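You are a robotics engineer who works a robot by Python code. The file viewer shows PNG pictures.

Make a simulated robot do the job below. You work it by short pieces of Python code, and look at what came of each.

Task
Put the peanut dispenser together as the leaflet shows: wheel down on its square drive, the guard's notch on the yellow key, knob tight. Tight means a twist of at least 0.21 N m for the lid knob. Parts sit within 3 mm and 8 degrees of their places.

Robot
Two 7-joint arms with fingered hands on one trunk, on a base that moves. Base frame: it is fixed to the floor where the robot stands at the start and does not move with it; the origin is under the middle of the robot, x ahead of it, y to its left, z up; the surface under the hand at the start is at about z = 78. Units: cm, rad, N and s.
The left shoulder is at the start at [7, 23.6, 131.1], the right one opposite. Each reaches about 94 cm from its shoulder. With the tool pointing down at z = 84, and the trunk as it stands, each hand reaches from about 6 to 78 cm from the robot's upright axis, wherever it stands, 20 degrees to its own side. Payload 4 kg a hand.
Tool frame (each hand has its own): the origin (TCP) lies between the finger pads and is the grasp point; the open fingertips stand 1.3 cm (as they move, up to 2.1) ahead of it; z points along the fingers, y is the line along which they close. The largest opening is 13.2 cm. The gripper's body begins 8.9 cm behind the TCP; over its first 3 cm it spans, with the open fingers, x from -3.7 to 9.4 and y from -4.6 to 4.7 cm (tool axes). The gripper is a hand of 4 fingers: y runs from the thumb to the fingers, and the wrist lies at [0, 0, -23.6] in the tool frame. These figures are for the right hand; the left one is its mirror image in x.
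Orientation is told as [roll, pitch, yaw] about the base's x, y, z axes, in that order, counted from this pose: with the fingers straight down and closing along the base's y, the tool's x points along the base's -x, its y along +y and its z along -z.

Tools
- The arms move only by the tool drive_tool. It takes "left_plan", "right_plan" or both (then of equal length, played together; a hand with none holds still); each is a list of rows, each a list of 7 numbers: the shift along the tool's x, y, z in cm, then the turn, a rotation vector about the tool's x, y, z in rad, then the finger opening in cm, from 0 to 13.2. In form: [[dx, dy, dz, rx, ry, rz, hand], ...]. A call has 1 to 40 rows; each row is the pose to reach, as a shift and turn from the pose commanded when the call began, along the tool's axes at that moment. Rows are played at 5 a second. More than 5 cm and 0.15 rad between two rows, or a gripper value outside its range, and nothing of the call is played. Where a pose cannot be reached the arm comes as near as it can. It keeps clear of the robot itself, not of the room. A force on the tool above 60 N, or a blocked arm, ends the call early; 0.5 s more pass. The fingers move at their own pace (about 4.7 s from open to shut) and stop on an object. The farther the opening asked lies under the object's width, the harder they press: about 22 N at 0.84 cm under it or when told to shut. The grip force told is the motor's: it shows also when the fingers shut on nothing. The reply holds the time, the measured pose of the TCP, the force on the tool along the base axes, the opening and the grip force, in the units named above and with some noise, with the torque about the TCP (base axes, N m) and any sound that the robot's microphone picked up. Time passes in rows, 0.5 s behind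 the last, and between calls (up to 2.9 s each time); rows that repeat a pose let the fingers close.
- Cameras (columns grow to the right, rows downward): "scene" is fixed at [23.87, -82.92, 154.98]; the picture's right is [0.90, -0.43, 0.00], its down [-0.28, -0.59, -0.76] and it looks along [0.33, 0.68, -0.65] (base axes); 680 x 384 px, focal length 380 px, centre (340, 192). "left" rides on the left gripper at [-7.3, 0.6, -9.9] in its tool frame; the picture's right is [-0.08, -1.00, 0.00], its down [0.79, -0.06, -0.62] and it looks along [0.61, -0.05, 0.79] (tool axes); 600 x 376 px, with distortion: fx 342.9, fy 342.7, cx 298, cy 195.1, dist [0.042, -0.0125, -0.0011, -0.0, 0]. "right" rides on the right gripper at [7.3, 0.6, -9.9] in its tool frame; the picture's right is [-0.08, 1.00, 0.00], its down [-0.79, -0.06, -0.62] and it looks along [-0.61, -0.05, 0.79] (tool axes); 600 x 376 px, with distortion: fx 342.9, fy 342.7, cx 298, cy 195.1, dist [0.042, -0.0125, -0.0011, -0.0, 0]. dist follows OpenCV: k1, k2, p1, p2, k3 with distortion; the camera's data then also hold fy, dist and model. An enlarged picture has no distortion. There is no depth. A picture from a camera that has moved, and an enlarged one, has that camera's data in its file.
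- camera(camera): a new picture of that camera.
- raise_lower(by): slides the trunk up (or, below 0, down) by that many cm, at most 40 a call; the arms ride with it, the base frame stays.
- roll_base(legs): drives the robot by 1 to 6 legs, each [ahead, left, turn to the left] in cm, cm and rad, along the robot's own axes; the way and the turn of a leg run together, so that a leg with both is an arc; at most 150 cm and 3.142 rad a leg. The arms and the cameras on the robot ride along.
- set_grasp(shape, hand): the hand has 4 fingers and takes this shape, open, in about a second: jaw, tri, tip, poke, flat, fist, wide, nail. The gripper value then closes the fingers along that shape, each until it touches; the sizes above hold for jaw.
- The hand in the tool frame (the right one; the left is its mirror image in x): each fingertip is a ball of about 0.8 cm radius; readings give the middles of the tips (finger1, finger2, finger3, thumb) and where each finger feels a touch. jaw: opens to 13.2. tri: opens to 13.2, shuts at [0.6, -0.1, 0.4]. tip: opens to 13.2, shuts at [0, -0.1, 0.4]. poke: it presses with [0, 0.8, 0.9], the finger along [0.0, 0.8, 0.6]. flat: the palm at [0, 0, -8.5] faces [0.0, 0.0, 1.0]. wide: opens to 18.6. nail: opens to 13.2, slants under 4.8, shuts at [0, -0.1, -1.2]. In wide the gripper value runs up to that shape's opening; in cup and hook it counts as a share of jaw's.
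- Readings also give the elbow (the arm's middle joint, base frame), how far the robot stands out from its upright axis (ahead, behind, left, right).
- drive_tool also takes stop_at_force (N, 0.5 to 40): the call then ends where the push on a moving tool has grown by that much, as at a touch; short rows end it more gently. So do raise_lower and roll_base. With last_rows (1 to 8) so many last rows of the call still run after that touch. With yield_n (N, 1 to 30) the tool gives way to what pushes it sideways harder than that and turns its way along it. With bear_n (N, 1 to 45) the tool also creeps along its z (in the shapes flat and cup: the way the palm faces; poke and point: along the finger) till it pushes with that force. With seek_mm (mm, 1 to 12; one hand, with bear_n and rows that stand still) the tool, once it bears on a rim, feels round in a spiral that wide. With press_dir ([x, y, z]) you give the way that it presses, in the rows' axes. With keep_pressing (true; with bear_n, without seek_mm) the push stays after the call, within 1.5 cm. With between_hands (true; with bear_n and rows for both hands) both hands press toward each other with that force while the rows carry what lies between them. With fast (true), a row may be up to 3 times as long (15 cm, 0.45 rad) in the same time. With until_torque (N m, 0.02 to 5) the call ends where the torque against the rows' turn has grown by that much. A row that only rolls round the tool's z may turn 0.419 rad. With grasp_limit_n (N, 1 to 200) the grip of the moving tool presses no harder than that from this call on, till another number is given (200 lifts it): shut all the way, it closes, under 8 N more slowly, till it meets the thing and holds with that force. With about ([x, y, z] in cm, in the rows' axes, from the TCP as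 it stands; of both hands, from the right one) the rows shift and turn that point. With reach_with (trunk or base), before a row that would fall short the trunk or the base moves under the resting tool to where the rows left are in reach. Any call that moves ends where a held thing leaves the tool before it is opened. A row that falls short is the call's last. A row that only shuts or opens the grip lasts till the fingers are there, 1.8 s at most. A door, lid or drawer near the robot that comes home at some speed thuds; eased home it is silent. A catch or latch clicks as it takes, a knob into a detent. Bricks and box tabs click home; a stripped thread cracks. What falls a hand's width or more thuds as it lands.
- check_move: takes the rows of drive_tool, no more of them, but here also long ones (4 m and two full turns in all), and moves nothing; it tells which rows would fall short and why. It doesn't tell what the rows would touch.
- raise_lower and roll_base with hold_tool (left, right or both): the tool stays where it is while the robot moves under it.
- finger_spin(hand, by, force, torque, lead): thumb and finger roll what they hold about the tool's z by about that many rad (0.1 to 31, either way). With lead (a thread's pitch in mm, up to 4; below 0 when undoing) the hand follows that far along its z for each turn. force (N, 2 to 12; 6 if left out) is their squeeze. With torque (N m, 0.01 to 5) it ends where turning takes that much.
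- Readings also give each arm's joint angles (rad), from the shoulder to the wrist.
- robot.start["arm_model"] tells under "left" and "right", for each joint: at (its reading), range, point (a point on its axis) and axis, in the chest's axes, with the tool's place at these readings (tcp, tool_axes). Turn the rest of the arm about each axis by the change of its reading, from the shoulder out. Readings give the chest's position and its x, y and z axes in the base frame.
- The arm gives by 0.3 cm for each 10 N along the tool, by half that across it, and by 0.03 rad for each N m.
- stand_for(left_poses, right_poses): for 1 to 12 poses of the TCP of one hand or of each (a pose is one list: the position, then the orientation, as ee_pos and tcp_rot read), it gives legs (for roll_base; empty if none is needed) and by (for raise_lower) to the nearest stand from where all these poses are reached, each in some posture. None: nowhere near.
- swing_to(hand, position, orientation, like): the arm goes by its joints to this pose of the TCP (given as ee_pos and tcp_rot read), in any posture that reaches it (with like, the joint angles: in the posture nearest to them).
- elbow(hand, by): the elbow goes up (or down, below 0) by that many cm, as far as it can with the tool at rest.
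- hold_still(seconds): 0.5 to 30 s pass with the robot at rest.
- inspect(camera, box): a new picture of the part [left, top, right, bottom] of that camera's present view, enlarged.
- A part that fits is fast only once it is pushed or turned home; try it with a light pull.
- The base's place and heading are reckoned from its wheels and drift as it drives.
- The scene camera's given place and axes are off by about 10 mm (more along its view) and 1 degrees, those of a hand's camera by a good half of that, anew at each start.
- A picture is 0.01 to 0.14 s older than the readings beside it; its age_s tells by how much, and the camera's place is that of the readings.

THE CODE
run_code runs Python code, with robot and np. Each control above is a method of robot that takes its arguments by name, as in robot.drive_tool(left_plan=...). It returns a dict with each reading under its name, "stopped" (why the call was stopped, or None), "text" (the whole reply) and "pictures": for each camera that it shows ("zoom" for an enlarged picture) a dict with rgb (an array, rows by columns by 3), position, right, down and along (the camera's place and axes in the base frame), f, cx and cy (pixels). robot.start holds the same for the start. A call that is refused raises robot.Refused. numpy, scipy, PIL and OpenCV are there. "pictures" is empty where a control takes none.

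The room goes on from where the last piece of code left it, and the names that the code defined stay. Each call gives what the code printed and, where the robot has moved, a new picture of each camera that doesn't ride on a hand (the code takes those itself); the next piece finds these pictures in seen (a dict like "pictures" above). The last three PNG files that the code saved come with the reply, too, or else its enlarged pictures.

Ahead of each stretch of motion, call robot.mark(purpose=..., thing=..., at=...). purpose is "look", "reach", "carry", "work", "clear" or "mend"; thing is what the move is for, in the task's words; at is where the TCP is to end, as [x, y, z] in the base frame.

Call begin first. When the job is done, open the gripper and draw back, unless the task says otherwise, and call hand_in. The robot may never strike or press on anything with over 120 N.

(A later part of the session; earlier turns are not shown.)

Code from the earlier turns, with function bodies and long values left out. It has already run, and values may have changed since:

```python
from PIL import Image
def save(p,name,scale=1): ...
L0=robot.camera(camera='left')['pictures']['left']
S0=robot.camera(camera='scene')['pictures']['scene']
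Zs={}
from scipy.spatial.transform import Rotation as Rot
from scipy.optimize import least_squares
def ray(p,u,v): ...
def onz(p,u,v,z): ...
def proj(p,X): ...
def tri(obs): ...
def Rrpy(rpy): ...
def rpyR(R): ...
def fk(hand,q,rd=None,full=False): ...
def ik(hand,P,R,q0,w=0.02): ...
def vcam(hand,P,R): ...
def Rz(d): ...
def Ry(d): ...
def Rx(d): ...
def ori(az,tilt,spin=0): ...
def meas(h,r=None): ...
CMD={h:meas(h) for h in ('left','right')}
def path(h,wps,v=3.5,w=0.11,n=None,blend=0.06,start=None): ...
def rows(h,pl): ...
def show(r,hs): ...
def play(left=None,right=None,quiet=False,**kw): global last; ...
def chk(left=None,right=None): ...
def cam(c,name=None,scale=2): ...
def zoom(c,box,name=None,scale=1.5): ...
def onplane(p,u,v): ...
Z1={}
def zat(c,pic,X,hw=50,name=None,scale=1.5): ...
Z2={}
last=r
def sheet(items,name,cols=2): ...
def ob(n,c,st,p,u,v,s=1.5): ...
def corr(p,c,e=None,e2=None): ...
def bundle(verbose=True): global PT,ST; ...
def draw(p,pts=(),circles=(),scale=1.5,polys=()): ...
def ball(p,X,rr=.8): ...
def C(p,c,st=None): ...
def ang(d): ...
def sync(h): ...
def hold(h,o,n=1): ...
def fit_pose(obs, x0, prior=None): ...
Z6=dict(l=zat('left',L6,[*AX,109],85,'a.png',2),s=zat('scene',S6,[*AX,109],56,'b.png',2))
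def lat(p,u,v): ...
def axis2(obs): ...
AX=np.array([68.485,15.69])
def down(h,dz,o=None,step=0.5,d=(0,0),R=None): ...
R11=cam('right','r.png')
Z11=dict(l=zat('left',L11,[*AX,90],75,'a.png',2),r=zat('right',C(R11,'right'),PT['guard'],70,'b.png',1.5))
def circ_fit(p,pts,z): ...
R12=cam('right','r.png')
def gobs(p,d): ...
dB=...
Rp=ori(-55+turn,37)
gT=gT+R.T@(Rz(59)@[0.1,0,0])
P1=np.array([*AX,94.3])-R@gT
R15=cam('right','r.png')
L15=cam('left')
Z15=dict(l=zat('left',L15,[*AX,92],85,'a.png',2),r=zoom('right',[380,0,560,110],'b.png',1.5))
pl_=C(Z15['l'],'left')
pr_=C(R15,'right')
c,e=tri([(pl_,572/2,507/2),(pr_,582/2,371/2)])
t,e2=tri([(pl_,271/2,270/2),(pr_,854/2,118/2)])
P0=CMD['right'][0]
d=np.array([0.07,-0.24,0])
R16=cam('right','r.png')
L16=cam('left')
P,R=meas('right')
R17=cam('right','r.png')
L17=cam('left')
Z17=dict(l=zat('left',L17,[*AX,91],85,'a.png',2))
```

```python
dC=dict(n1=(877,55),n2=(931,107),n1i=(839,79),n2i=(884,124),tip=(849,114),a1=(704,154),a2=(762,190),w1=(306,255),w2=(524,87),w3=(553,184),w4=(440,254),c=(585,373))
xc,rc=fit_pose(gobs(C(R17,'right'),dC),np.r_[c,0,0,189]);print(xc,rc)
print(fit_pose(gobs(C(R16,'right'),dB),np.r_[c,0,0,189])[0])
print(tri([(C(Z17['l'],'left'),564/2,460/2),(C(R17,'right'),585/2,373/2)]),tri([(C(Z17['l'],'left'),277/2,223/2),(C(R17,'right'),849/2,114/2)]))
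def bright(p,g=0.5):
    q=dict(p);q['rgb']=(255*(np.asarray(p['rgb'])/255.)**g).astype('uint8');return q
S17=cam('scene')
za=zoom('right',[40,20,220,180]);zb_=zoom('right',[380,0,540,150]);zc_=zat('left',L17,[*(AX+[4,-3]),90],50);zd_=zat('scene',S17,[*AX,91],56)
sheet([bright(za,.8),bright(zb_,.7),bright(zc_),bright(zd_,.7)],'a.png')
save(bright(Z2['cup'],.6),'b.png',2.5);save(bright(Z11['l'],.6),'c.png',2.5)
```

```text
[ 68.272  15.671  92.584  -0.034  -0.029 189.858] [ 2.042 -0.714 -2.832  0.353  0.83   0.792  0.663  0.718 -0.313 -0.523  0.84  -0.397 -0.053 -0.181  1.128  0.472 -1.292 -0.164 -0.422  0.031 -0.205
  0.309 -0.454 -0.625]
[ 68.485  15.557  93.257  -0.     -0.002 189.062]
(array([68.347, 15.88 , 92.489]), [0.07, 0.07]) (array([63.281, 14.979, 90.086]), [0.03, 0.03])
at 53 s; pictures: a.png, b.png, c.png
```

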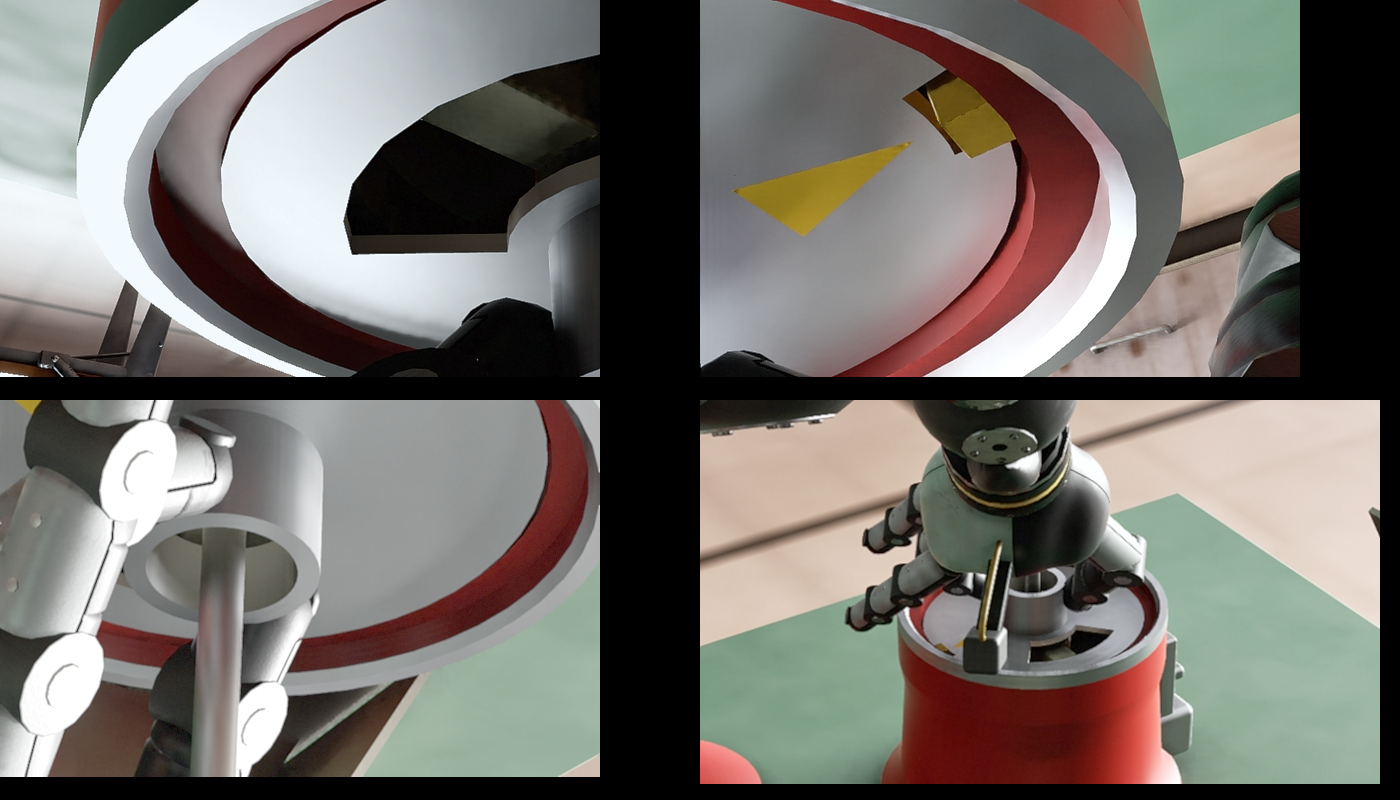

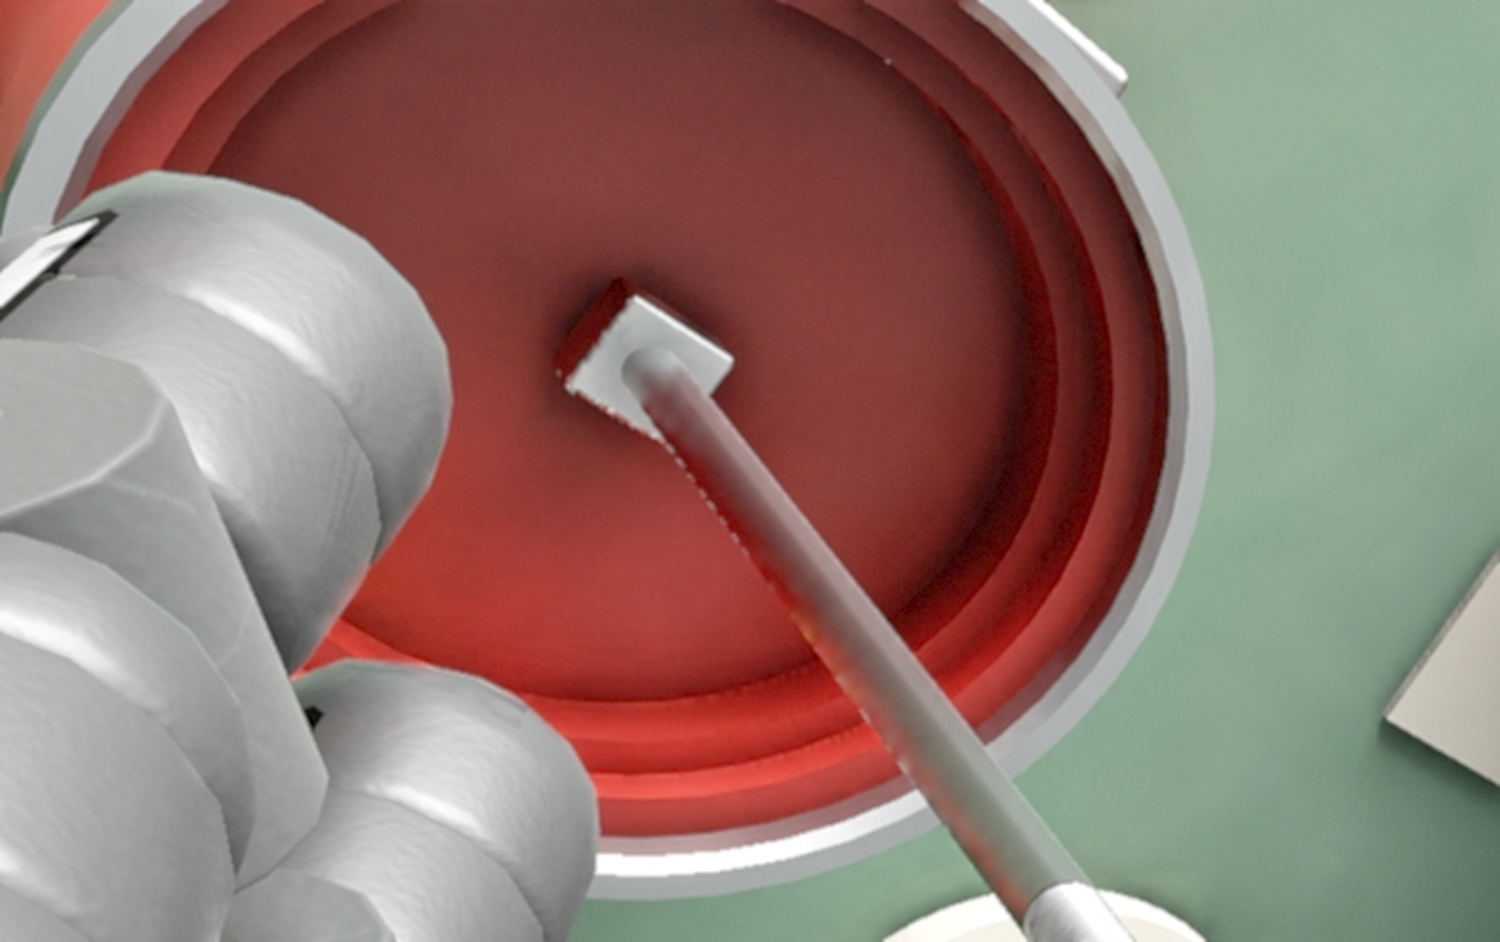

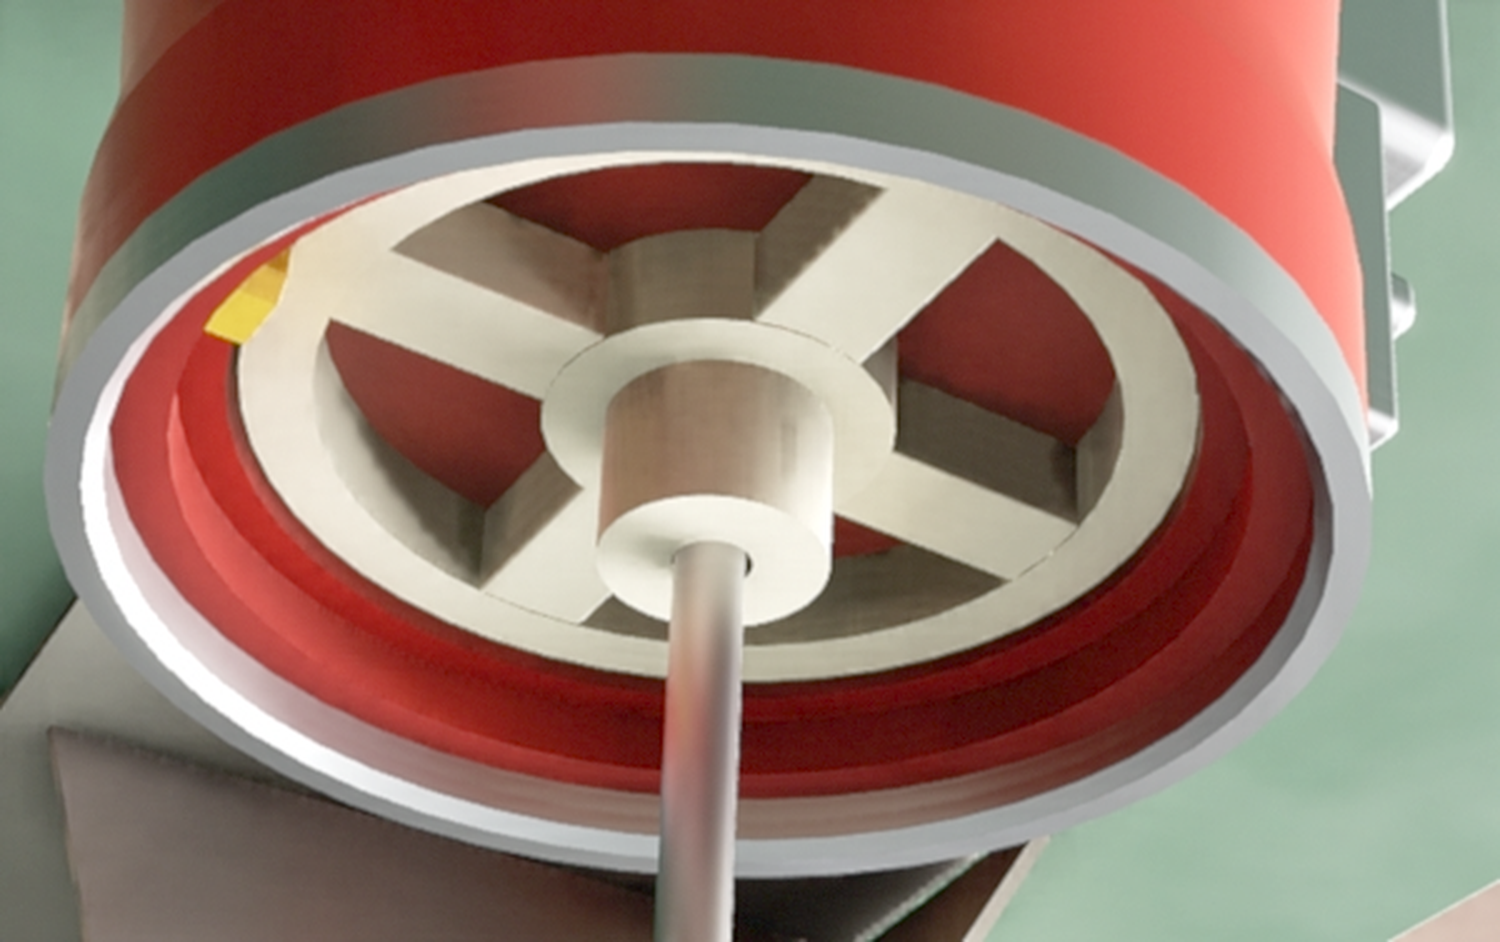

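```python
p2=C(Z2['cup'],'left','L2');p11=C(Z11['l'],'left')
def circ3(views,x0):
    def f(x): return np.array([np.linalg.norm(onz(p,u,v,x[2])[:2]-x[:2])-x[3] for p,pts in views for u,v in pts])
    s=least_squares(f,x0);return s.x,np.abs(s.fun).max()
def circ_ax(views,x0,ax):
    def f(x): return np.array([np.linalg.norm(onz(p,u,v,x[0])[:2]-ax)-x[1] for p,pts in views for u,v in pts])
    s=least_squares(f,x0);return s.x,np.abs(s.fun).max()
ax=PT['drive'][:2]
up=[(p2,np.array([(325,2),(160,168),(862,2),(1040,165),(1112,380),(1040,620),(640,773)])/2.5),(p11,np.array([(178,410),(1252,450),(800,772)])/2.5)]
lo=[(p2,np.array([(400,2),(211,172),(778,2),(888,62),(1057,370),(985,580),(640,699)])/2.5)]
rim=[(p2,np.array([(1215,400),(620,899),(1030,2),(165,2)])/2.5),(p11,np.array([(46,480),(1372,520),(670,122),(780,879)])/2.5)]
print('upper ledge',circ3(up,[*ax,90,6]),circ_ax(up,[90,6],ax));print('lower',circ_ax(lo,[89,5.5],ax));print('rim',circ3(rim,[*ax,91,7.3]))
pa,pb=C(za,'right'),C(zb_,'right');pl_=C(Z17['l'],'left')
print('rim now',circ3([(pa,[(76,160),(180,2),(150,290)]),(pb,[(484,185),(370,2),(420,315)]),(pl_,np.array([(1039,340),(560,76),(680,606),(940,520),(300,125)])/2)],[*ax,91,7.3]))
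print('ledge now',circ3([(pb,[(331,180),(300,255),(200,350)]),(pa,[(228,130),(330,2)]),(pl_,np.array([(951,310),(925,420),(900,220)])/2)],[*ax,90,6]))
```

```text
upper ledge (array([68.582, 15.72 , 90.144,  6.   ]), np.float64(0.2512472732158946)) (array([90.173,  6.015]), np.float64(0.3527818415057844))
lower (array([89.017,  5.435]), np.float64(0.4437127652770858))
rim (array([68.52 , 15.622, 90.958,  7.317]), np.float64(0.10242629764265487))
rim now (array([68.339, 15.751, 91.105,  7.357]), np.float64(0.21590108486792214))
ledge now (array([68.444, 15.712, 90.173,  6.073]), np.float64(0.12912409177289685))
at 53 s; pictures: none, as the robot has not moved
```

```python
P0,R0c=CMD['right'];d=0.17*np.array([np.cos(np.radians(130)),np.sin(np.radians(130)),0])
def lev(k): return Rot.from_rotvec(k*np.array([0.034,0.029,-0.008])).as_matrix()@R0c
pl=[(P0+d*.6,R0c,2.7),(P0+d,R0c,2.7)]+[(P0+d*(1-.6*k)+[0,0,-z],lev(k),2.7) for z,k in ((.1,0),(.22,.15),(.34,.4),(.46,.7),(.58,1),(.7,1),(.8,1),(.9,1))]
r=play(right=pl,stop_at_force=6)
R18=cam('right','r.png');L18=cam('left');Z18=dict(l=zat('left',L18,[*AX,91],85,'a.png',2))
```

```text
t 55.6 stopped: stopped in row 10 (right hand): the force on the tool changed by as much as was asked; the commanded pose now lies on the row's line, as far along as the tool got
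right pos [68.3, 15.5, 91.62] cmd [68.3  15.5  91.62] rot [0.051, -0.66, 0.992] F [0.4, -0.4, 1.6] T [-0.09, -0.06, -0.02] open 3.07 grip 12.7 q [1.503, 0.028, -2.005, 1.061, -0.483, 0.11, 0.159]
{'right_touch': [None, [-0.01, 1.57, 0.47], None, [0.0, -1.83, 0.41]], "right joints allow a turn about the tool's z of": [4.363, -3.665], 'stopped in row 10 (right hand)': "the force on the tool changed by as much as was asked; the commanded pose now lies on the row's line, as far along as the tool got"}
at 56 s; pictures: scene, r.png, a.png
```

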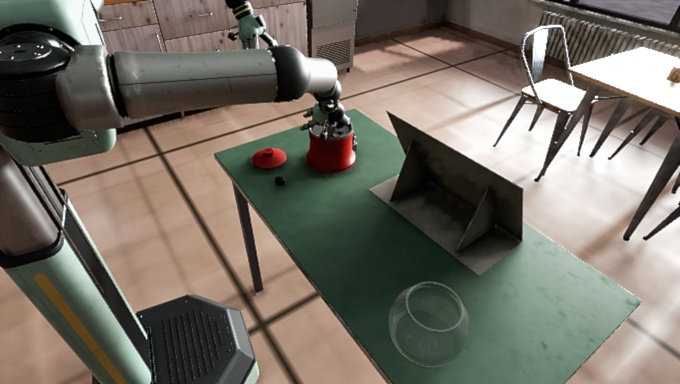

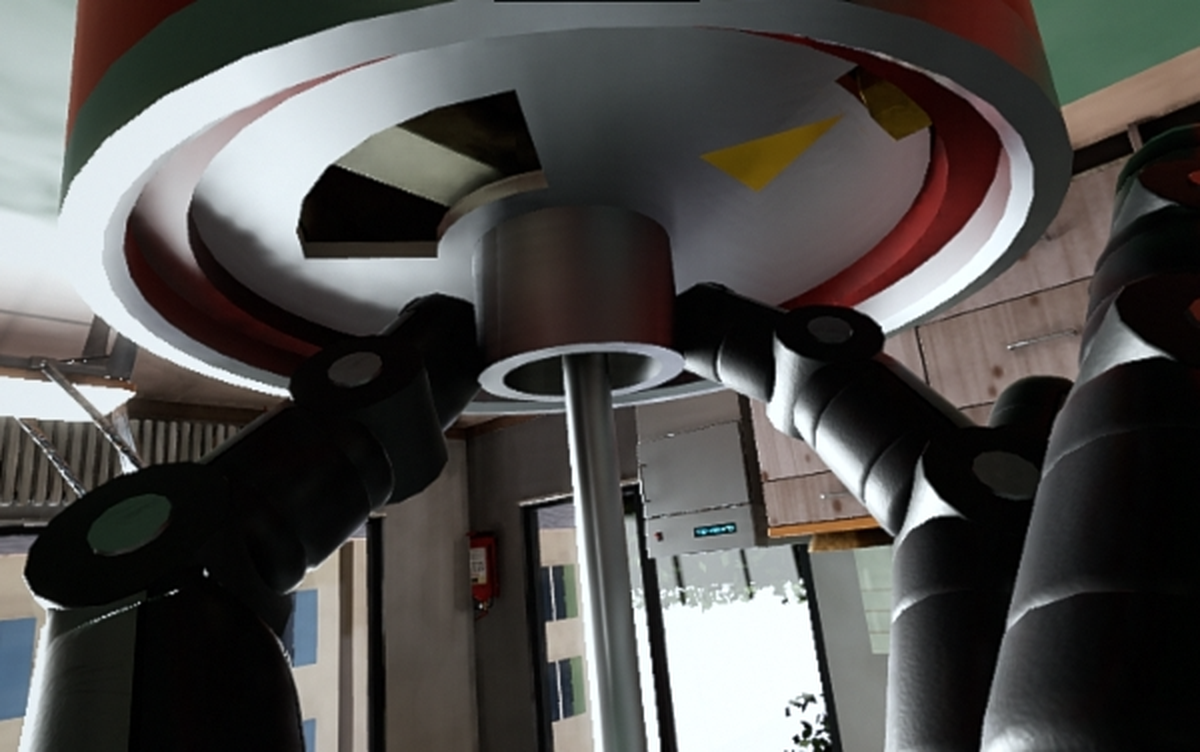

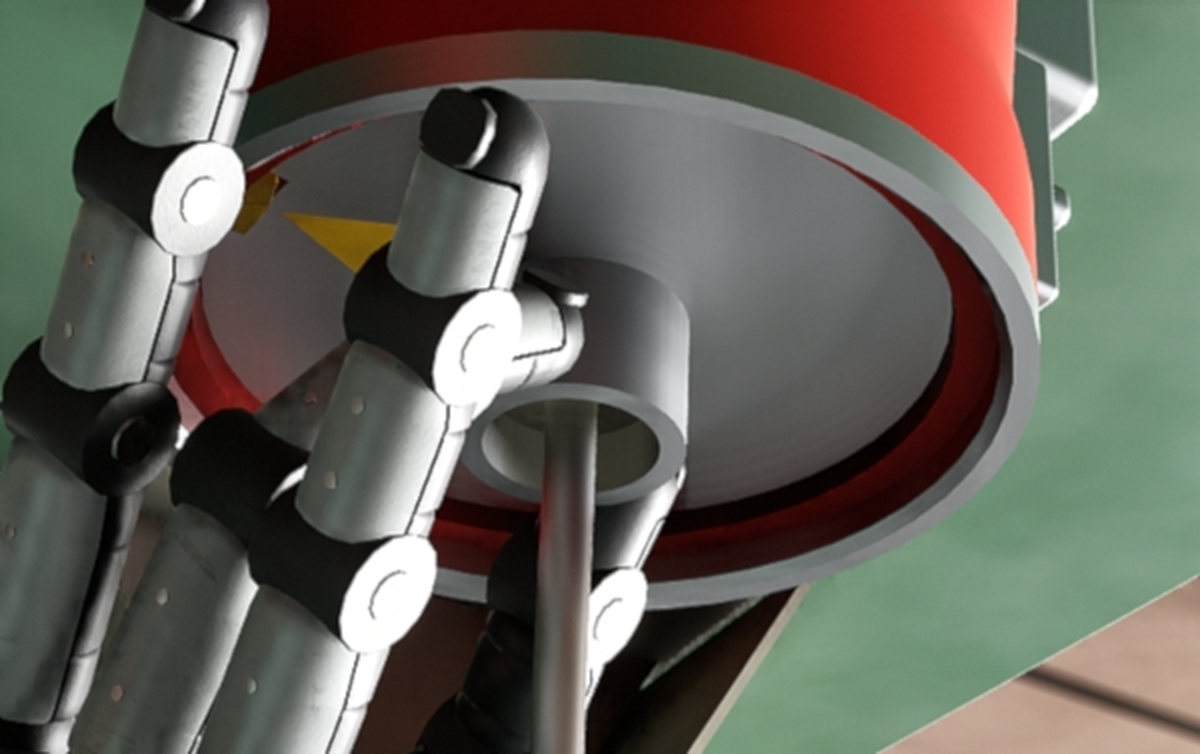

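```python
dD=dict(n1i=(835,80),tip=(843,114),a1=(699,157),a2=(757,192),w1=(302,258),w2=(515,90),w3=(548,187),w4=(437,257),c=(581,375))
xd,rd_=fit_pose(gobs(C(R18,'right'),dD),np.r_[c,0,0,189]);print(xd,rd_)
print(tri([(C(Z18['l'],'left'),570/2,445/2),(C(R18,'right'),581/2,375/2)]),tri([(C(Z18['l'],'left'),283/2,213/2),(C(R18,'right'),843/2,114/2)]))
gs=C(Zs['guard'],'scene');g1=C(Z1['globe'],'left','L1');g2=C(Z2['globe'],'left','L2');g3=C(Z11['globe'],'right')
top=[(gs,np.array([(482,275),(578,191),(722,315),(630,397),(675,230),(540,364)])/1.5),(g1,np.array([(668,257),(768,400),(502,520),(560,335)])/1.5),(g2,np.array([(650,291),(682,325),(470,544),(438,503),(520,360)])/1.5)]
bot=[(g1,np.array([(121,335),(320,57),(230,489),(200,125),(390,350)])/1.5),(g2,np.array([(432,36),(270,312),(300,95),(400,258)])/1.5)]
gt,e=circ3(top,[61,-53,91,5]);gb,e2=circ3(bot,[61,-53,78,6.5]);print('top',gt,e,'bot',gb,e2)
GC=gt[:2]
circ=[([*GC,gt[2]],gt[3]),([*GC,gt[2]-1.5],gt[3]),([*GC,77.95],gb[3]),([*GC,79.2],gb[3]),([*GC,84],8.3)]
Image.fromarray(draw(g3,circles=circ,scale=2)).save('a.png');Image.fromarray(draw(g2,circles=circ,scale=1.5)).save('b.png');Image.fromarray(draw(gs,circles=circ,scale=1.5)).save('c.png')
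```

```text
[ 68.43   15.534  92.004  -0.001  -0.004 189.123] [-0.098  1.003  0.011  0.192  0.777 -0.923  0.234 -0.287  0.781  0.68  -0.137 -0.424 -0.463 -0.221 -0.861  0.283 -0.288 -0.311]
(array([68.518, 15.689, 91.961]), [0.01, 0.01]) (array([63.371, 14.82 , 89.706]), [0.06, 0.06])
top [ 59.473 -53.605  90.6     5.547] 0.26794566925026064 bot [ 59.651 -52.97   78.611   6.589] 0.38090338588925565
at 56 s; pictures: a.png, b.png, c.png
```

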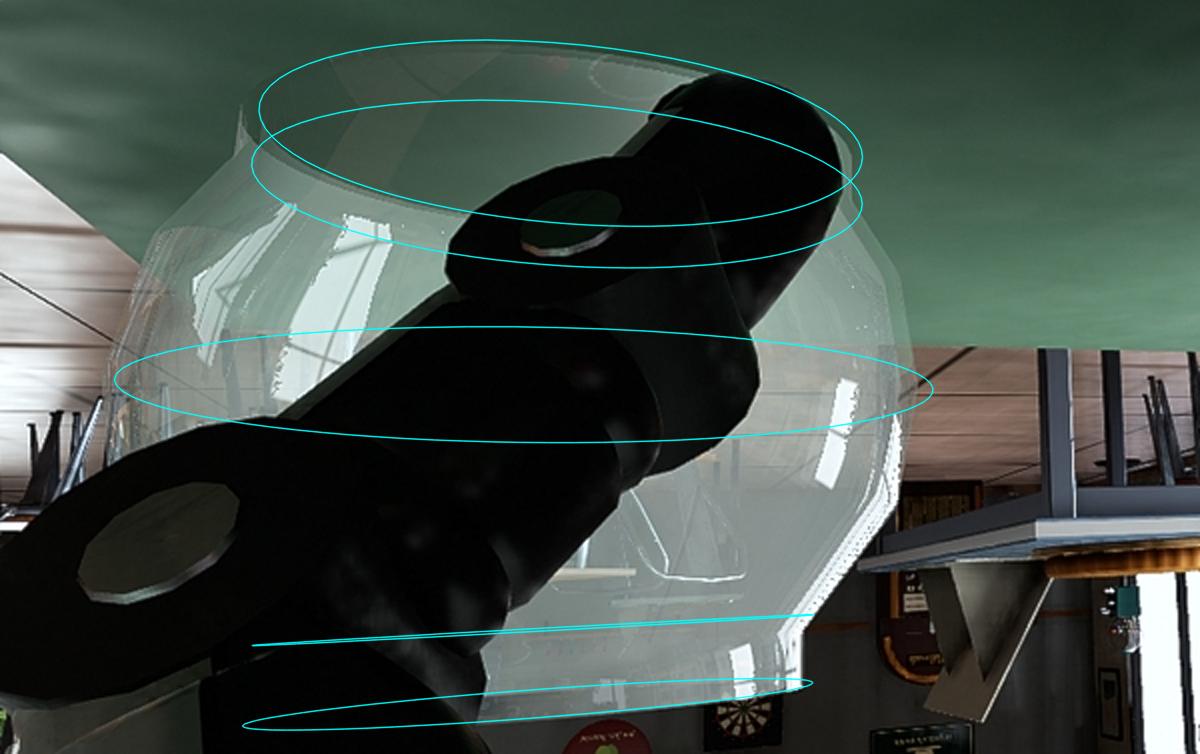

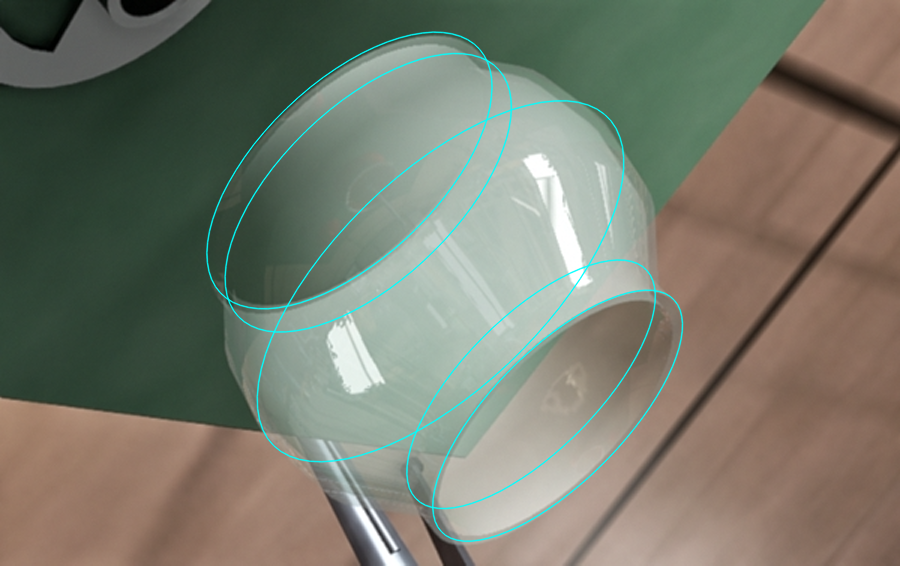

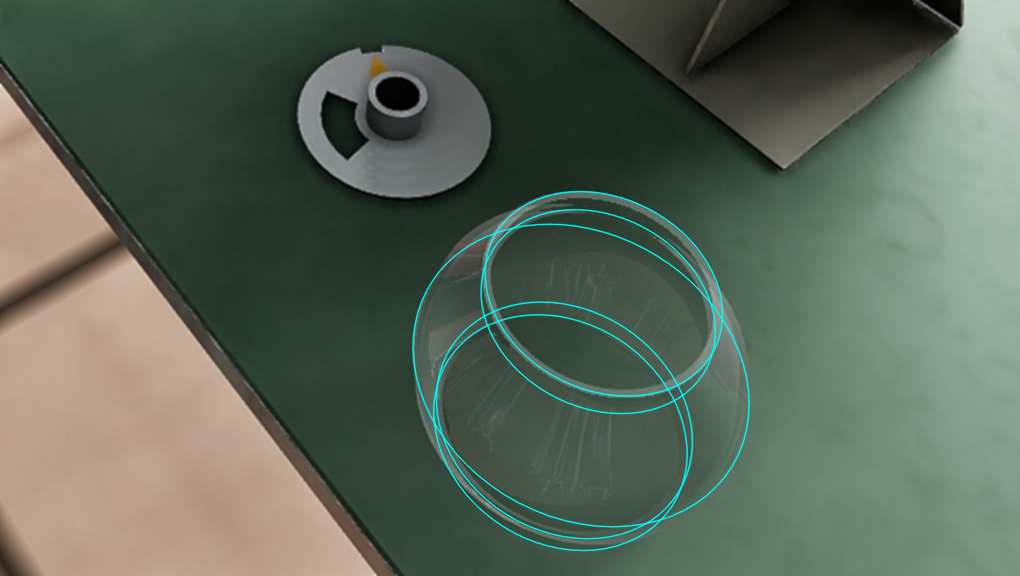

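```python
rp=[[59.4,-53.4,90.4,0,0,-0.2],[68.5,15.7,121.5,0,0,0.6],[68.5,15.7,102.5,0,0,0.6]]
lp=[[48.7,23.5,81.7,0,0,2.2],[48,9.6,79.5,0,0,2.2],[68.5,15.7,113,0,0,2.2]]
print(robot.stand_for(left_poses=lp,right_poses=rp))
for P in rp: print(robot.check_move(right_plan=rows('right',[(np.array(P[:3]),Rrpy(P[3:]),5)]))['text'])
sc=C(S0,'scene')
print('leg foot',onz(sc,517/2,582/2,0))
for z in (18,22,26): print(z,[onz(sc,u/2,v/2,z).round(1) for u,v in ((378,589),(478,617),(515,720),(275,622))])
lc0=C(L0,'left','L0')
for z in (18,22,26): print(z,[onz(lc0,u/2,v/2,z).round(1) for u,v in ((540,328),(541,277),(825,355),(862,250))])
print(last['stands out'])
```

```text
{'stopped': None, 'text': 'legs: [[15.0, 7.5, 0.0]]\nby: 0.0', 'legs': [[15.0, 7.5, 0.0]], 'by': 0.0, 'pictures': {}}
every row is in reach
right fingertips at the last pose, as now bent (base frame): [[58.8, -44.2, 90.4], [59.7, -51.4, 89.9], [63.2, -45.6, 90.2], [58.8, -55.9, 89.9]]
right hand would fall short: row 1 (row 1: the arm would meet the robot's body; short by 12.3 cm and 0.314 rad; no clear posture reaches the last pose from here; it does with the base 7.1 cm ahead and 7.1 to the left and the trunk moved by 15.0; it does with the tool turned by [0.297, -0.436, 0.0] rad about the base axes; with reach_with the robot looks for a place from which the rows are in reach)
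right fingertips at the last pose, as now bent (base frame): [[61.5, 21.7, 121.6], [67.3, 17.4, 121.1], [65.6, 24.0, 121.4], [69.9, 13.6, 121.1]]
right hand would fall short: row 1 (row 1: joint 2 at its end (1 is at the shoulder); short by 4.3 cm and 0.314 rad; no clear posture reaches the last pose from here; it does with the base 7.1 cm ahead and 7.1 to the left; it does with the tool turned by [0.506, -0.105, 0.0] rad about the base axes; with reach_with the robot looks for a place from which the rows are in reach)
right fingertips at the last pose, as now bent (base frame): [[61.5, 21.7, 102.6], [67.3, 17.4, 102.1], [65.6, 24.0, 102.4], [69.9, 13.6, 102.1]]
leg foot [37.382 30.326  0.   ]
18 [array([ 8.9, 27.5, 18. ]), array([26.2, 12.2, 18. ]), array([ 27.1, -11.7,  18. ]), array([-11.,  28.,  18.])]
22 [array([ 9.3, 24.2, 22. ]), array([26.1,  9.4, 22. ]), array([ 27. , -13.8,  22. ]), array([-10. ,  24.8,  22. ])]
26 [array([ 9.7, 21. , 26. ]), array([26. ,  6.6, 26. ]), array([ 26.8, -15.9,  26. ]), array([-9. , 21.5, 26. ])]
18 [array([-9.6, 26.9, 18. ]), array([ 0.8, 27. , 18. ]), array([-11.8, -26.2,  18. ]), array([  9.6, -26.2,  18. ])]
22 [array([-7. , 26.7, 22. ]), array([ 3. , 26.8, 22. ]), array([ -9.1, -24.3,  22. ]), array([ 11.5, -24.3,  22. ])]
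26 [array([-4.4, 26.5, 26. ]), array([ 5.2, 26.6, 26. ]), array([ -6.4, -22.4,  26. ]), array([ 13.4, -22.5,  26. ])]
[73.4, 28.8, 63.4, 30.3]
at 56 s; pictures: scene
```

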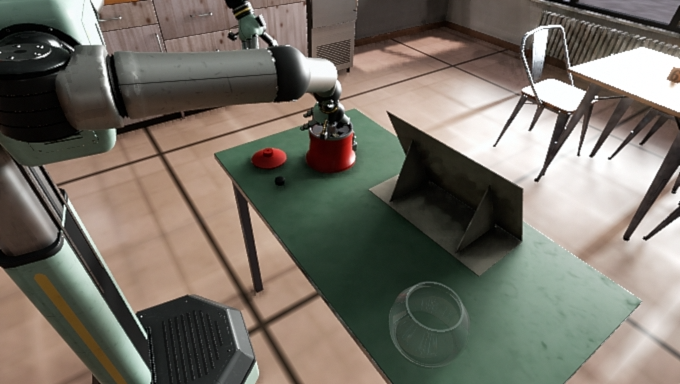

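```python
qr=np.array(last['right_joint angles']);ql=np.array(last['left_joint angles'])
for az in (-40,-20,0,20): print('pick',az,ik('right',np.array([59.4,-53.4,90.4]),ori(az,0),qr))
qp=ik('right',np.array([59.4,-53.4,90.4]),ori(-20,0),qr)[0]
for b in ((10,4,0),(13,3,0),(15,1,0),(13,3,8)):
    b=np.array(b,float);print(b)
    for P in ([68.5,15.7,121.5],[68.5,15.7,102.5]): print('  R',ik('right',np.array(P)-b,ori(35,0),qp))
    print('  Lobs',ik('left',CMD['left'][0]-b,CMD['left'][1],ql))
    for P in ([48.7,23.5,81.7],[48,9.6,79.5],[68.5,15.7,113],[68.5,15.7,107]): print('  L',ik('left',np.array(P)-b,ori(128,0),ql))
```

```text
pick -40 (array([ 1.578,  0.826, -2.045,  0.849, -1.21 ,  0.309,  0.776]), np.float64(1.7137834263555277e-05))
pick -20 (array([ 1.622,  0.818, -2.152,  0.88 , -1.156,  0.365,  0.478]), np.float64(1.1359894407267637e-05))
pick 0 (array([ 1.67 ,  0.806, -2.272,  0.916, -1.087,  0.426,  0.192]), np.float64(1.149805519066836e-05))
pick 20 (array([ 1.724,  0.786, -2.407,  0.956, -0.998,  0.49 , -0.08 ]), np.float64(1.4968410152225486e-05))
[10.  4.  0.]
  R (array([ 2.39 , -0.371, -2.494,  1.055, -0.578,  1.215,  1.118]), np.float64(0.6559272204823822))
  R (array([ 1.808, -0.345, -2.042,  0.799, -1.318,  0.542,  0.55 ]), np.float64(4.656334149421579e-05))
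  Lobs (array([ 1.79 ,  1.458, -1.649,  2.28 , -1.171,  0.139, -0.029]), np.float64(1.1643607353582895e-05))
  L (array([ 1.34 ,  0.749, -1.917,  2.019, -1.179, -0.367,  0.319]), np.float64(2.7760905972228924e-05))
  L (array([ 1.269,  0.335, -1.89 ,  1.832, -1.235, -0.381,  0.57 ]), np.float64(3.55886428317106e-05))
  L (array([ 2.044,  0.319, -1.939,  1.421, -1.436,  0.473,  0.143]), np.float64(3.979546289040879e-05))
  L (array([ 1.886,  0.351, -1.86 ,  1.437, -1.436,  0.316,  0.157]), np.float64(3.229651911755529e-05))
[13.  3.  0.]
  R (array([ 2.416, -0.371, -2.391,  1.105, -0.715,  1.177,  1.072]), np.float64(0.10841092016138253))
  R (array([ 1.808, -0.294, -1.933,  0.957, -1.343,  0.432,  0.648]), np.float64(2.358582234433875e-05))
  Lobs (array([ 1.802,  1.556, -1.638,  2.36 , -1.193,  0.155, -0.042]), np.float64(1.3313494960160273e-05))
  L (array([ 1.323,  0.802, -1.936,  2.11 , -1.177, -0.421,  0.348]), np.float64(3.1250071615272984e-05))
  L (array([ 1.252,  0.365, -1.906,  1.93 , -1.249, -0.435,  0.637]), np.float64(4.035833196594804e-05))
  L (array([ 2.06 ,  0.403, -1.906,  1.585, -1.436,  0.445,  0.228]), np.float64(3.0270699399957745e-05))
  L (array([ 1.898,  0.431, -1.839,  1.6  , -1.436,  0.292,  0.241]), np.float64(2.5162521190656633e-05))
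[15.  1.  0.]
  R (array([ 2.421, -0.371, -2.299,  1.13 , -0.805,  1.133,  1.061]), np.float64(0.470899828505334))
  R (array([ 1.808, -0.324, -1.904,  0.982, -1.35 ,  0.413,  0.703]), np.float64(2.171961995882998e-05))
  Lobs (array([ 1.808,  1.651, -1.625,  2.385, -1.222,  0.189, -0.105]), np.float64(1.3807559464920051e-05))
  L (array([ 1.314,  0.881, -1.955,  2.17 , -1.162, -0.457,  0.319]), np.float64(3.208800000287159e-05))
  L (array([ 1.239,  0.423, -1.922,  2.012, -1.25 , -0.479,  0.657]), np.float64(4.377125854759717e-05))
  L (array([ 2.08 ,  0.485, -1.901,  1.699, -1.436,  0.432,  0.261]), np.float64(2.600694997586816e-05))
  L (array([ 1.911,  0.512, -1.836,  1.714, -1.436,  0.279,  0.274]), np.float64(2.2174915440380203e-05))
[13.  3.  8.]
  R (array([ 2.031, -0.33 , -1.955,  0.896, -1.436,  0.671,  0.576]), np.float64(4.3999606777739893e-05))
  R (array([ 1.659, -0.315, -1.998,  0.904, -1.254,  0.344,  0.645]), np.float64(2.5101877427499133e-05))
  Lobs (array([ 1.643,  1.55 , -1.792,  2.312, -0.978, -0.018, -0.18 ]), np.float64(1.5079305661428294e-05))
  L (array([ 1.156,  0.749, -1.963,  1.906, -1.004, -0.498,  0.165]), np.float64(2.585530181090365e-05))
  L (array([ 1.084,  0.348, -1.927,  1.715, -1.105, -0.525,  0.418]), np.float64(3.401604941413176e-05))
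  L (array([ 1.842,  0.437, -1.818,  1.598, -1.436,  0.242,  0.239]), np.float64(2.3949952532505014e-05))
  L (array([ 1.702,  0.441, -1.795,  1.572, -1.404,  0.118,  0.221]), np.float64(2.2307550044268726e-05))
at 56 s; pictures: none, as the robot has not moved
```

```python
def rel(P,R,b,th): return Rz(-th)@(np.array(P,float)-b),Rz(-th)@R
for b,th in (((11.8,2.8,0),12.6),((11.8,2.8,5),12.6),((11.8,2.8,0),17)):
    b=np.array(b,float);print(b,th)
    for P in ([68.5,15.7,121.5],[68.5,15.7,102.5]): print('  R',ik('right',*rel(P,ori(35,0),b,th),qp))
    print('  Lobs',ik('left',*rel(*CMD['left'],b,th),ql))
    for P in ([48.7,23.5,81.7],[48,9.6,79.5],[68.5,15.7,113],[68.5,15.7,107]): print('  L',ik('left',*rel(P,ori(128,0),b,th),ql))
P0,R0c=CMD['right']
robot.mark(purpose='clear',thing='guard',at=[63.5,7.5,99])
r=play(right=[(P0+[0,0,.05],R0c,4.0),(P0+[0,0,.2],R0c,5.4)],quiet=True)
GC=np.array([59.4,-53.4]);Rgl=ori(-10,0)
robot.mark(purpose='reach',thing='globe',at=[*GC,90.4])
pl=path('right',[([67.3,13.9,95.5],R0c,5.8),([63.5,7.5,99],ori(55,36),7.5),([57,-20,101],ori(20,18),11),([*GC,96.5],Rgl,13.2)],blend=0.04,v=3.8)
print(len(pl));chk(right=pl)
r=play(right=pl)
r=robot.set_grasp(shape='jaw',hand='right');last=r;print(r['right_fingertips'],r['right_ee_pos'])
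R19=cam('right','r.png');L19=cam('left');Z19=dict(l=zat('left',L19,[*AX,90],75,'a.png',2))
```

```text
[11.8  2.8  0. ] 12.6
  R (array([ 2.222, -0.053, -2.055,  1.116, -1.436,  0.803,  0.668]), np.float64(3.14139117446295e-05))
  R (array([ 1.807,  0.056, -1.892,  1.247, -1.352,  0.321,  0.798]), np.float64(1.4000223527180179e-05))
  Lobs (array([ 1.752,  1.158, -1.646,  2.162, -1.117,  0.158, -0.061]), np.float64(8.013904703751745e-06))
  L (array([ 1.351,  0.52 , -1.906,  1.905, -1.208, -0.323,  0.231]), np.float64(2.586337639301513e-05))
  L (array([ 1.271,  0.133, -1.9  ,  1.725, -1.251, -0.349,  0.458]), np.float64(3.424888369083201e-05))
  L (array([ 2.014,  0.036, -1.906,  1.22 , -1.436,  0.523,  0.016]), np.float64(6.079903402085818e-05))
  L (array([ 1.864,  0.063, -1.838,  1.237, -1.436,  0.357,  0.031]), np.float64(4.9934427180189856e-05))
[11.8  2.8  5. ] 12.6
  R (array([ 2.099,  0.004, -1.954,  1.184, -1.436,  0.629,  0.728]), np.float64(1.7316000140031865e-05))
  R (array([ 1.721,  0.048, -1.922,  1.226, -1.294,  0.257,  0.797]), np.float64(1.3965462393452875e-05))
  Lobs (array([ 1.653,  1.157, -1.701,  2.144, -1.024,  0.065, -0.127]), np.float64(8.40340707346035e-06))
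  L (array([ 1.253,  0.495, -1.931,  1.787, -1.122, -0.38 ,  0.13 ]), np.float64(2.4095592232869003e-05))
  L (array([ 1.169,  0.122, -1.926,  1.598, -1.176, -0.41 ,  0.339]), np.float64(3.300983021732275e-05))
  L (array([ 1.889,  0.06 , -1.848,  1.237, -1.436,  0.384,  0.031]), np.float64(5.126765761372779e-05))
  L (array([ 1.757,  0.07 , -1.823,  1.23 , -1.409,  0.254,  0.029]), np.float64(4.627841599454655e-05))
[11.8  2.8  0. ] 17
  R (array([ 2.233,  0.077, -2.04 ,  1.238, -1.436,  0.751,  0.738]), np.float64(2.0962342168987673e-05))
  R (array([ 1.814,  0.18 , -1.889,  1.358, -1.352,  0.291,  0.858]), np.float64(1.7726305990106208e-05))
  Lobs (array([ 1.737,  1.035, -1.639,  2.098, -1.104,  0.165, -0.076]), np.float64(7.02687014569781e-06))
  L (array([ 1.356,  0.424, -1.903,  1.84 , -1.214, -0.298,  0.191]), np.float64(2.5089714131349067e-05))
  L (array([ 1.273,  0.05 , -1.904,  1.661, -1.251, -0.327,  0.405]), np.float64(3.3754415054931893e-05))
  L (array([ 2.01 , -0.096, -1.922,  1.092, -1.436,  0.566, -0.057]), np.float64(8.047740963209776e-05))
  L (array([ 1.861, -0.067, -1.849,  1.111, -1.436,  0.391, -0.041]), np.float64(6.578891155281825e-05))
23
every row is in reach
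right fingertips at the last pose, as now bent (base frame): [[58.7, -43.6, 97.1], [59.9, -50.1, 95.8], [63.2, -44.3, 97.1], [58.6, -57.0, 96.0]]
t 63.0 stopped: None
right pos [59.16, -53.63, 96.43] cmd [ 59.4 -53.4  96.5] rot [0.003, -0.001, -0.174] F [0.1, -0.2, -0.1] T [0.02, 0.03, -0.01] open 13.13 grip 0.1 q [1.805, 0.869, -2.231, 1.004, -1.23, 0.382, 0.326]
{"right joints allow a turn about the tool's z of": [2.793, -3.491]}
[[2.27, 7.44, 0.42], [-0.03, 7.42, 0.52], [-2.35, 7.48, 0.46], [0.04, -7.53, 0.33]] [59.16, -53.62, 96.42]
at 64 s; pictures: scene, r.png, a.png
```

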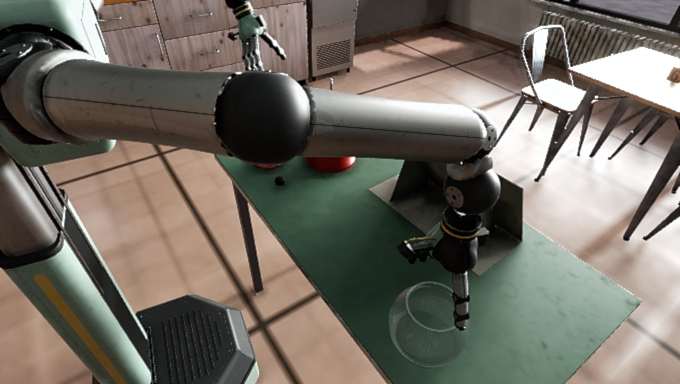

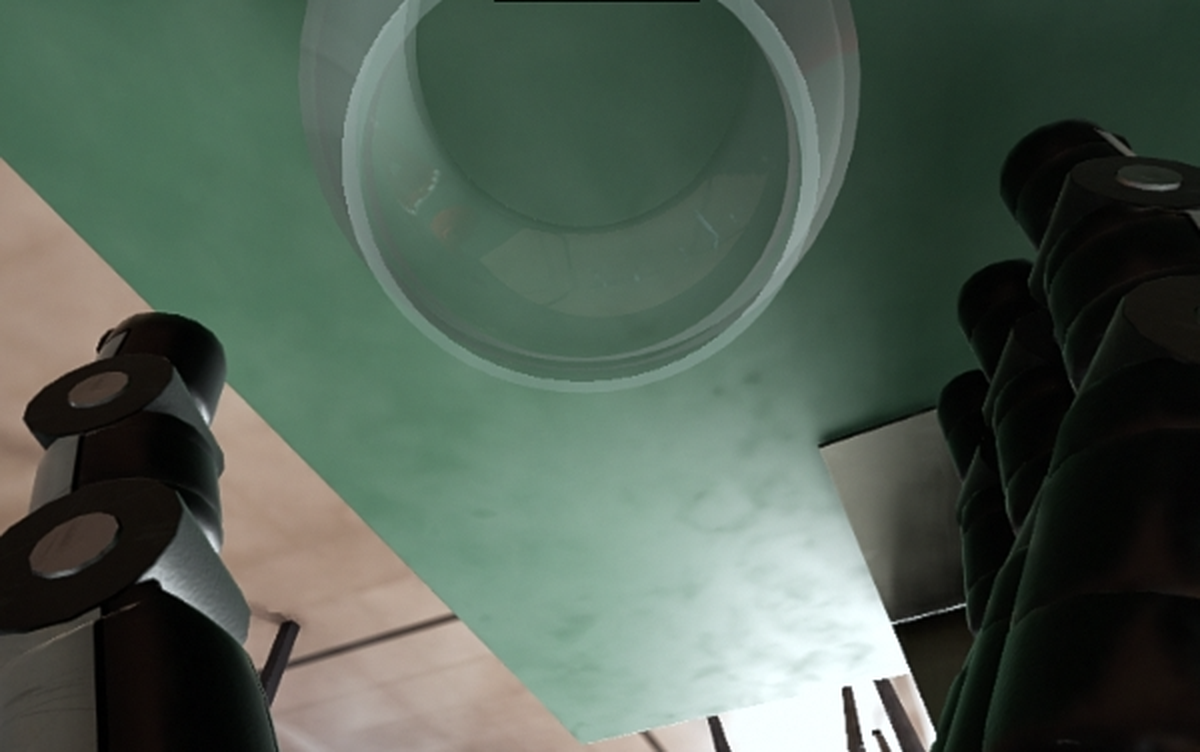

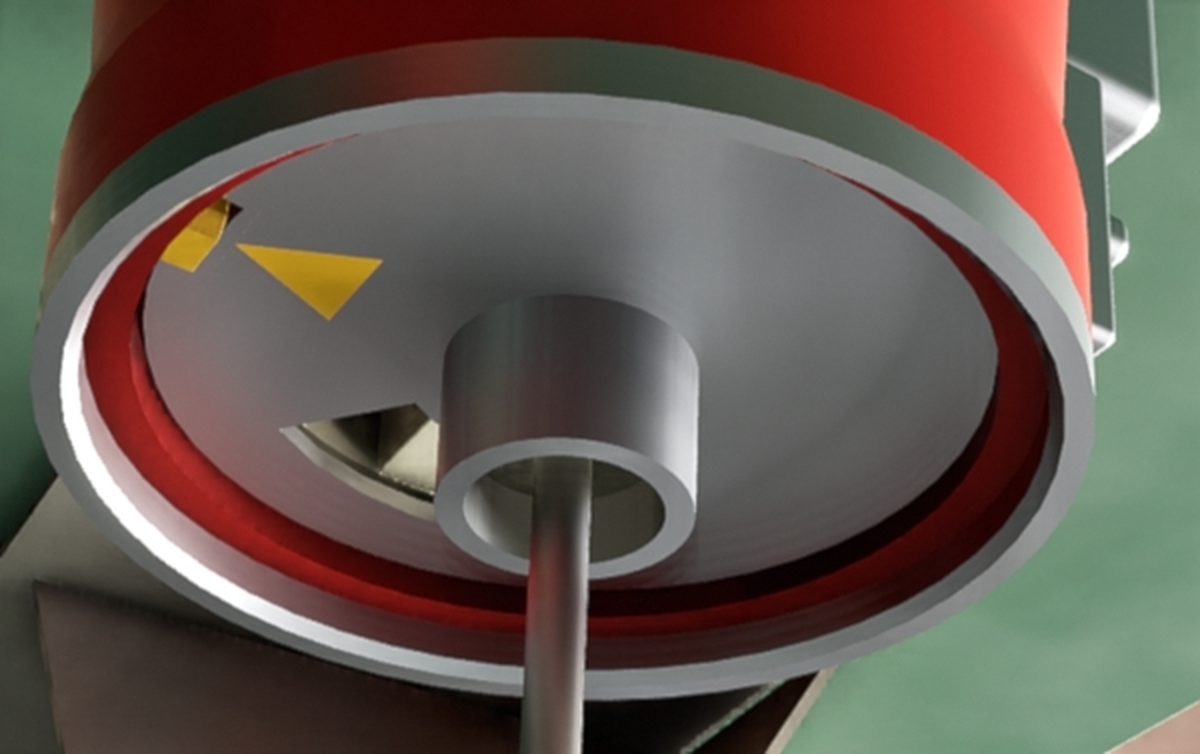

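```python
p=C(R19,'right');print(proj(p,[PT['SC2'],PT['TC']])*2)
ptsR=np.array([(342,165),(820,170),(585,392),(410,318),(760,312),(405,2),(745,2)])/2
ob('SC2','right','R19',R19,820/2,448/2,1);ob('TC','right','R19',R19,586/2,743/2,1)
ob('guard','right','R11',Z11['r'],438.5/1.5,281/1.5,2);ob('arrow','right','R12',R12,853/2,128/2,1);ob('gw','right','R12',R12,312/2,243/2,1);ob('gw','right','R11',R11,354/2,66/2,1)
ob('SC2','right','R12',R12,783/2,442/2,1);ob('rod','right','R6',Z6['r'],544.5/2,127/2,1.5)
bundle()
p=C(R19,'right','R19');gs=C(Zs['guard'],'scene');g1=C(Z1['globe'],'left','L1');g2=C(Z2['globe'],'left','L2');g3=C(Z11['globe'],'right','R11')
top=[(gs,np.array([(482,275),(578,191),(722,315),(630,397)])/1.5),(g1,np.array([(668,257),(768,400),(502,520)])/1.5),(g2,np.array([(650,291),(682,325),(470,544),(438,503)])/1.5),(p,ptsR)]
gt,e=circ3(top,[61,-53,91,5]);print(gt,e);print(circ_fit(p,ptsR,gt[2]))
GC=gt[:2]
# silhouette profile from the side view
def prof(p,u,v,c):
    o,d=ray(p,u,v);t=((c-o[:2])@d[:2])/(d[:2]@d[:2]);X=o+d*t;return round(np.linalg.norm(X[:2]-c),2),round(X[2],2)
print([prof(g3,u/2,v/2,GC) for u,v in ((803,690),(803,632),(893,512),(914,385),(900,275),(850,192),(850,150),(241,105),(234,155),(158,230),(108,365))])
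```

```text
[[820.685 449.91 ]
 [581.456 743.546]]
left [ 0.265 -0.38   0.564 -0.001  0.003  0.005] [0.08  0.095 0.082 0.001 0.001 0.002]
right [ 0.106  0.478  0.296 -0.002  0.014  0.002] [0.048 0.062 0.074 0.002 0.002 0.002]
scene [-0.19   0.449 -0.407  0.007  0.007 -0.019] [0.268 0.354 0.18  0.003 0.002 0.002]
SC [72.42  -4.674 78.316] [0.066 0.059 0.077]
SC2 [ 81.327 -45.676  78.322] [0.091 0.112 0.08 ]
TC [112.273 -67.516  77.97 ] [0.145 0.165 0.105]
TC0 [32.449 35.54  77.977] [0.18  0.176 0.104]
TL [ 85.508 -44.763 104.58 ] [0.101 0.128 0.093]
TR [ 76.366  -3.744 104.453] [0.064 0.063 0.069]
arrow [ 63.167 -27.475  78.405] [0.057 0.067 0.079]
drive [68.455 15.706 89.007] [0.065 0.049 0.092]
guard [ 61.735 -32.446  80.672] [0.055 0.079 0.08 ]
gw [ 57.466 -34.12   78.4  ] [0.053 0.082 0.081]
knob [47.956  9.663 79.992] [0.114 0.142 0.198]
lid [48.669 23.472 82.08 ] [0.084 0.113 0.154]
rod [ 68.471  15.693 107.322] [0.063 0.046 0.067]
wheel [60.378 -5.205 81.017] [0.053 0.048 0.072]
rms 0.3720807654505732 [] [-0.407 -0.017 -0.296 -0.223]
[ 59.322 -53.589  90.632   5.548] 0.28319442144479545
(array([ 59.231, -53.608]), np.float64(5.53320410259427), np.float64(0.07148852918047144))
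[(np.float64(5.49), np.float64(90.7)), (np.float64(5.47), np.float64(89.43)), (np.float64(7.5), np.float64(86.82)), (np.float64(8.01), np.float64(83.83)), (np.float64(7.68), np.float64(81.07)), (np.float64(6.46), np.float64(78.85)), (np.float64(6.45), np.float64(77.73)), (np.float64(6.72), np.float64(77.96)), (np.float64(6.72), np.float64(79.08)), (np.float64(7.79), np.float64(80.92)), (np.float64(8.25), np.float64(83.7))]
at 64 s; pictures: none, as the robot has not moved
```

```python
sync('right');GC=np.array([59.25,-53.6]);Pgl=np.array([*GC,90.38])
r=play(right=path('right',[(Pgl,Rgl,12.8)],v=1.6))
R20=cam('right','r.png');S20=cam('scene');z=zat('scene',S20,Pgl,80,'a.png')
P,R=meas('right');print(R.T@(np.array([*GC,90.65])-P))
```

```text
t 65.7 stopped: None
right pos [59.44, -53.53, 90.45] cmd [ 59.25 -53.6   90.38] rot [0.003, 0.002, -0.177] F [-0.3, 0.5, 0.1] T [0.01, -0.02, -0.02] open 12.9 grip 0.0 q [1.66, 0.833, -2.208, 0.932, -1.126, 0.382, 0.342]
{"right joints allow a turn about the tool's z of": [2.967, -3.491]}
[ 0.175 -0.102 -0.2  ]
at 66 s; pictures: scene, r.png, a.png
```

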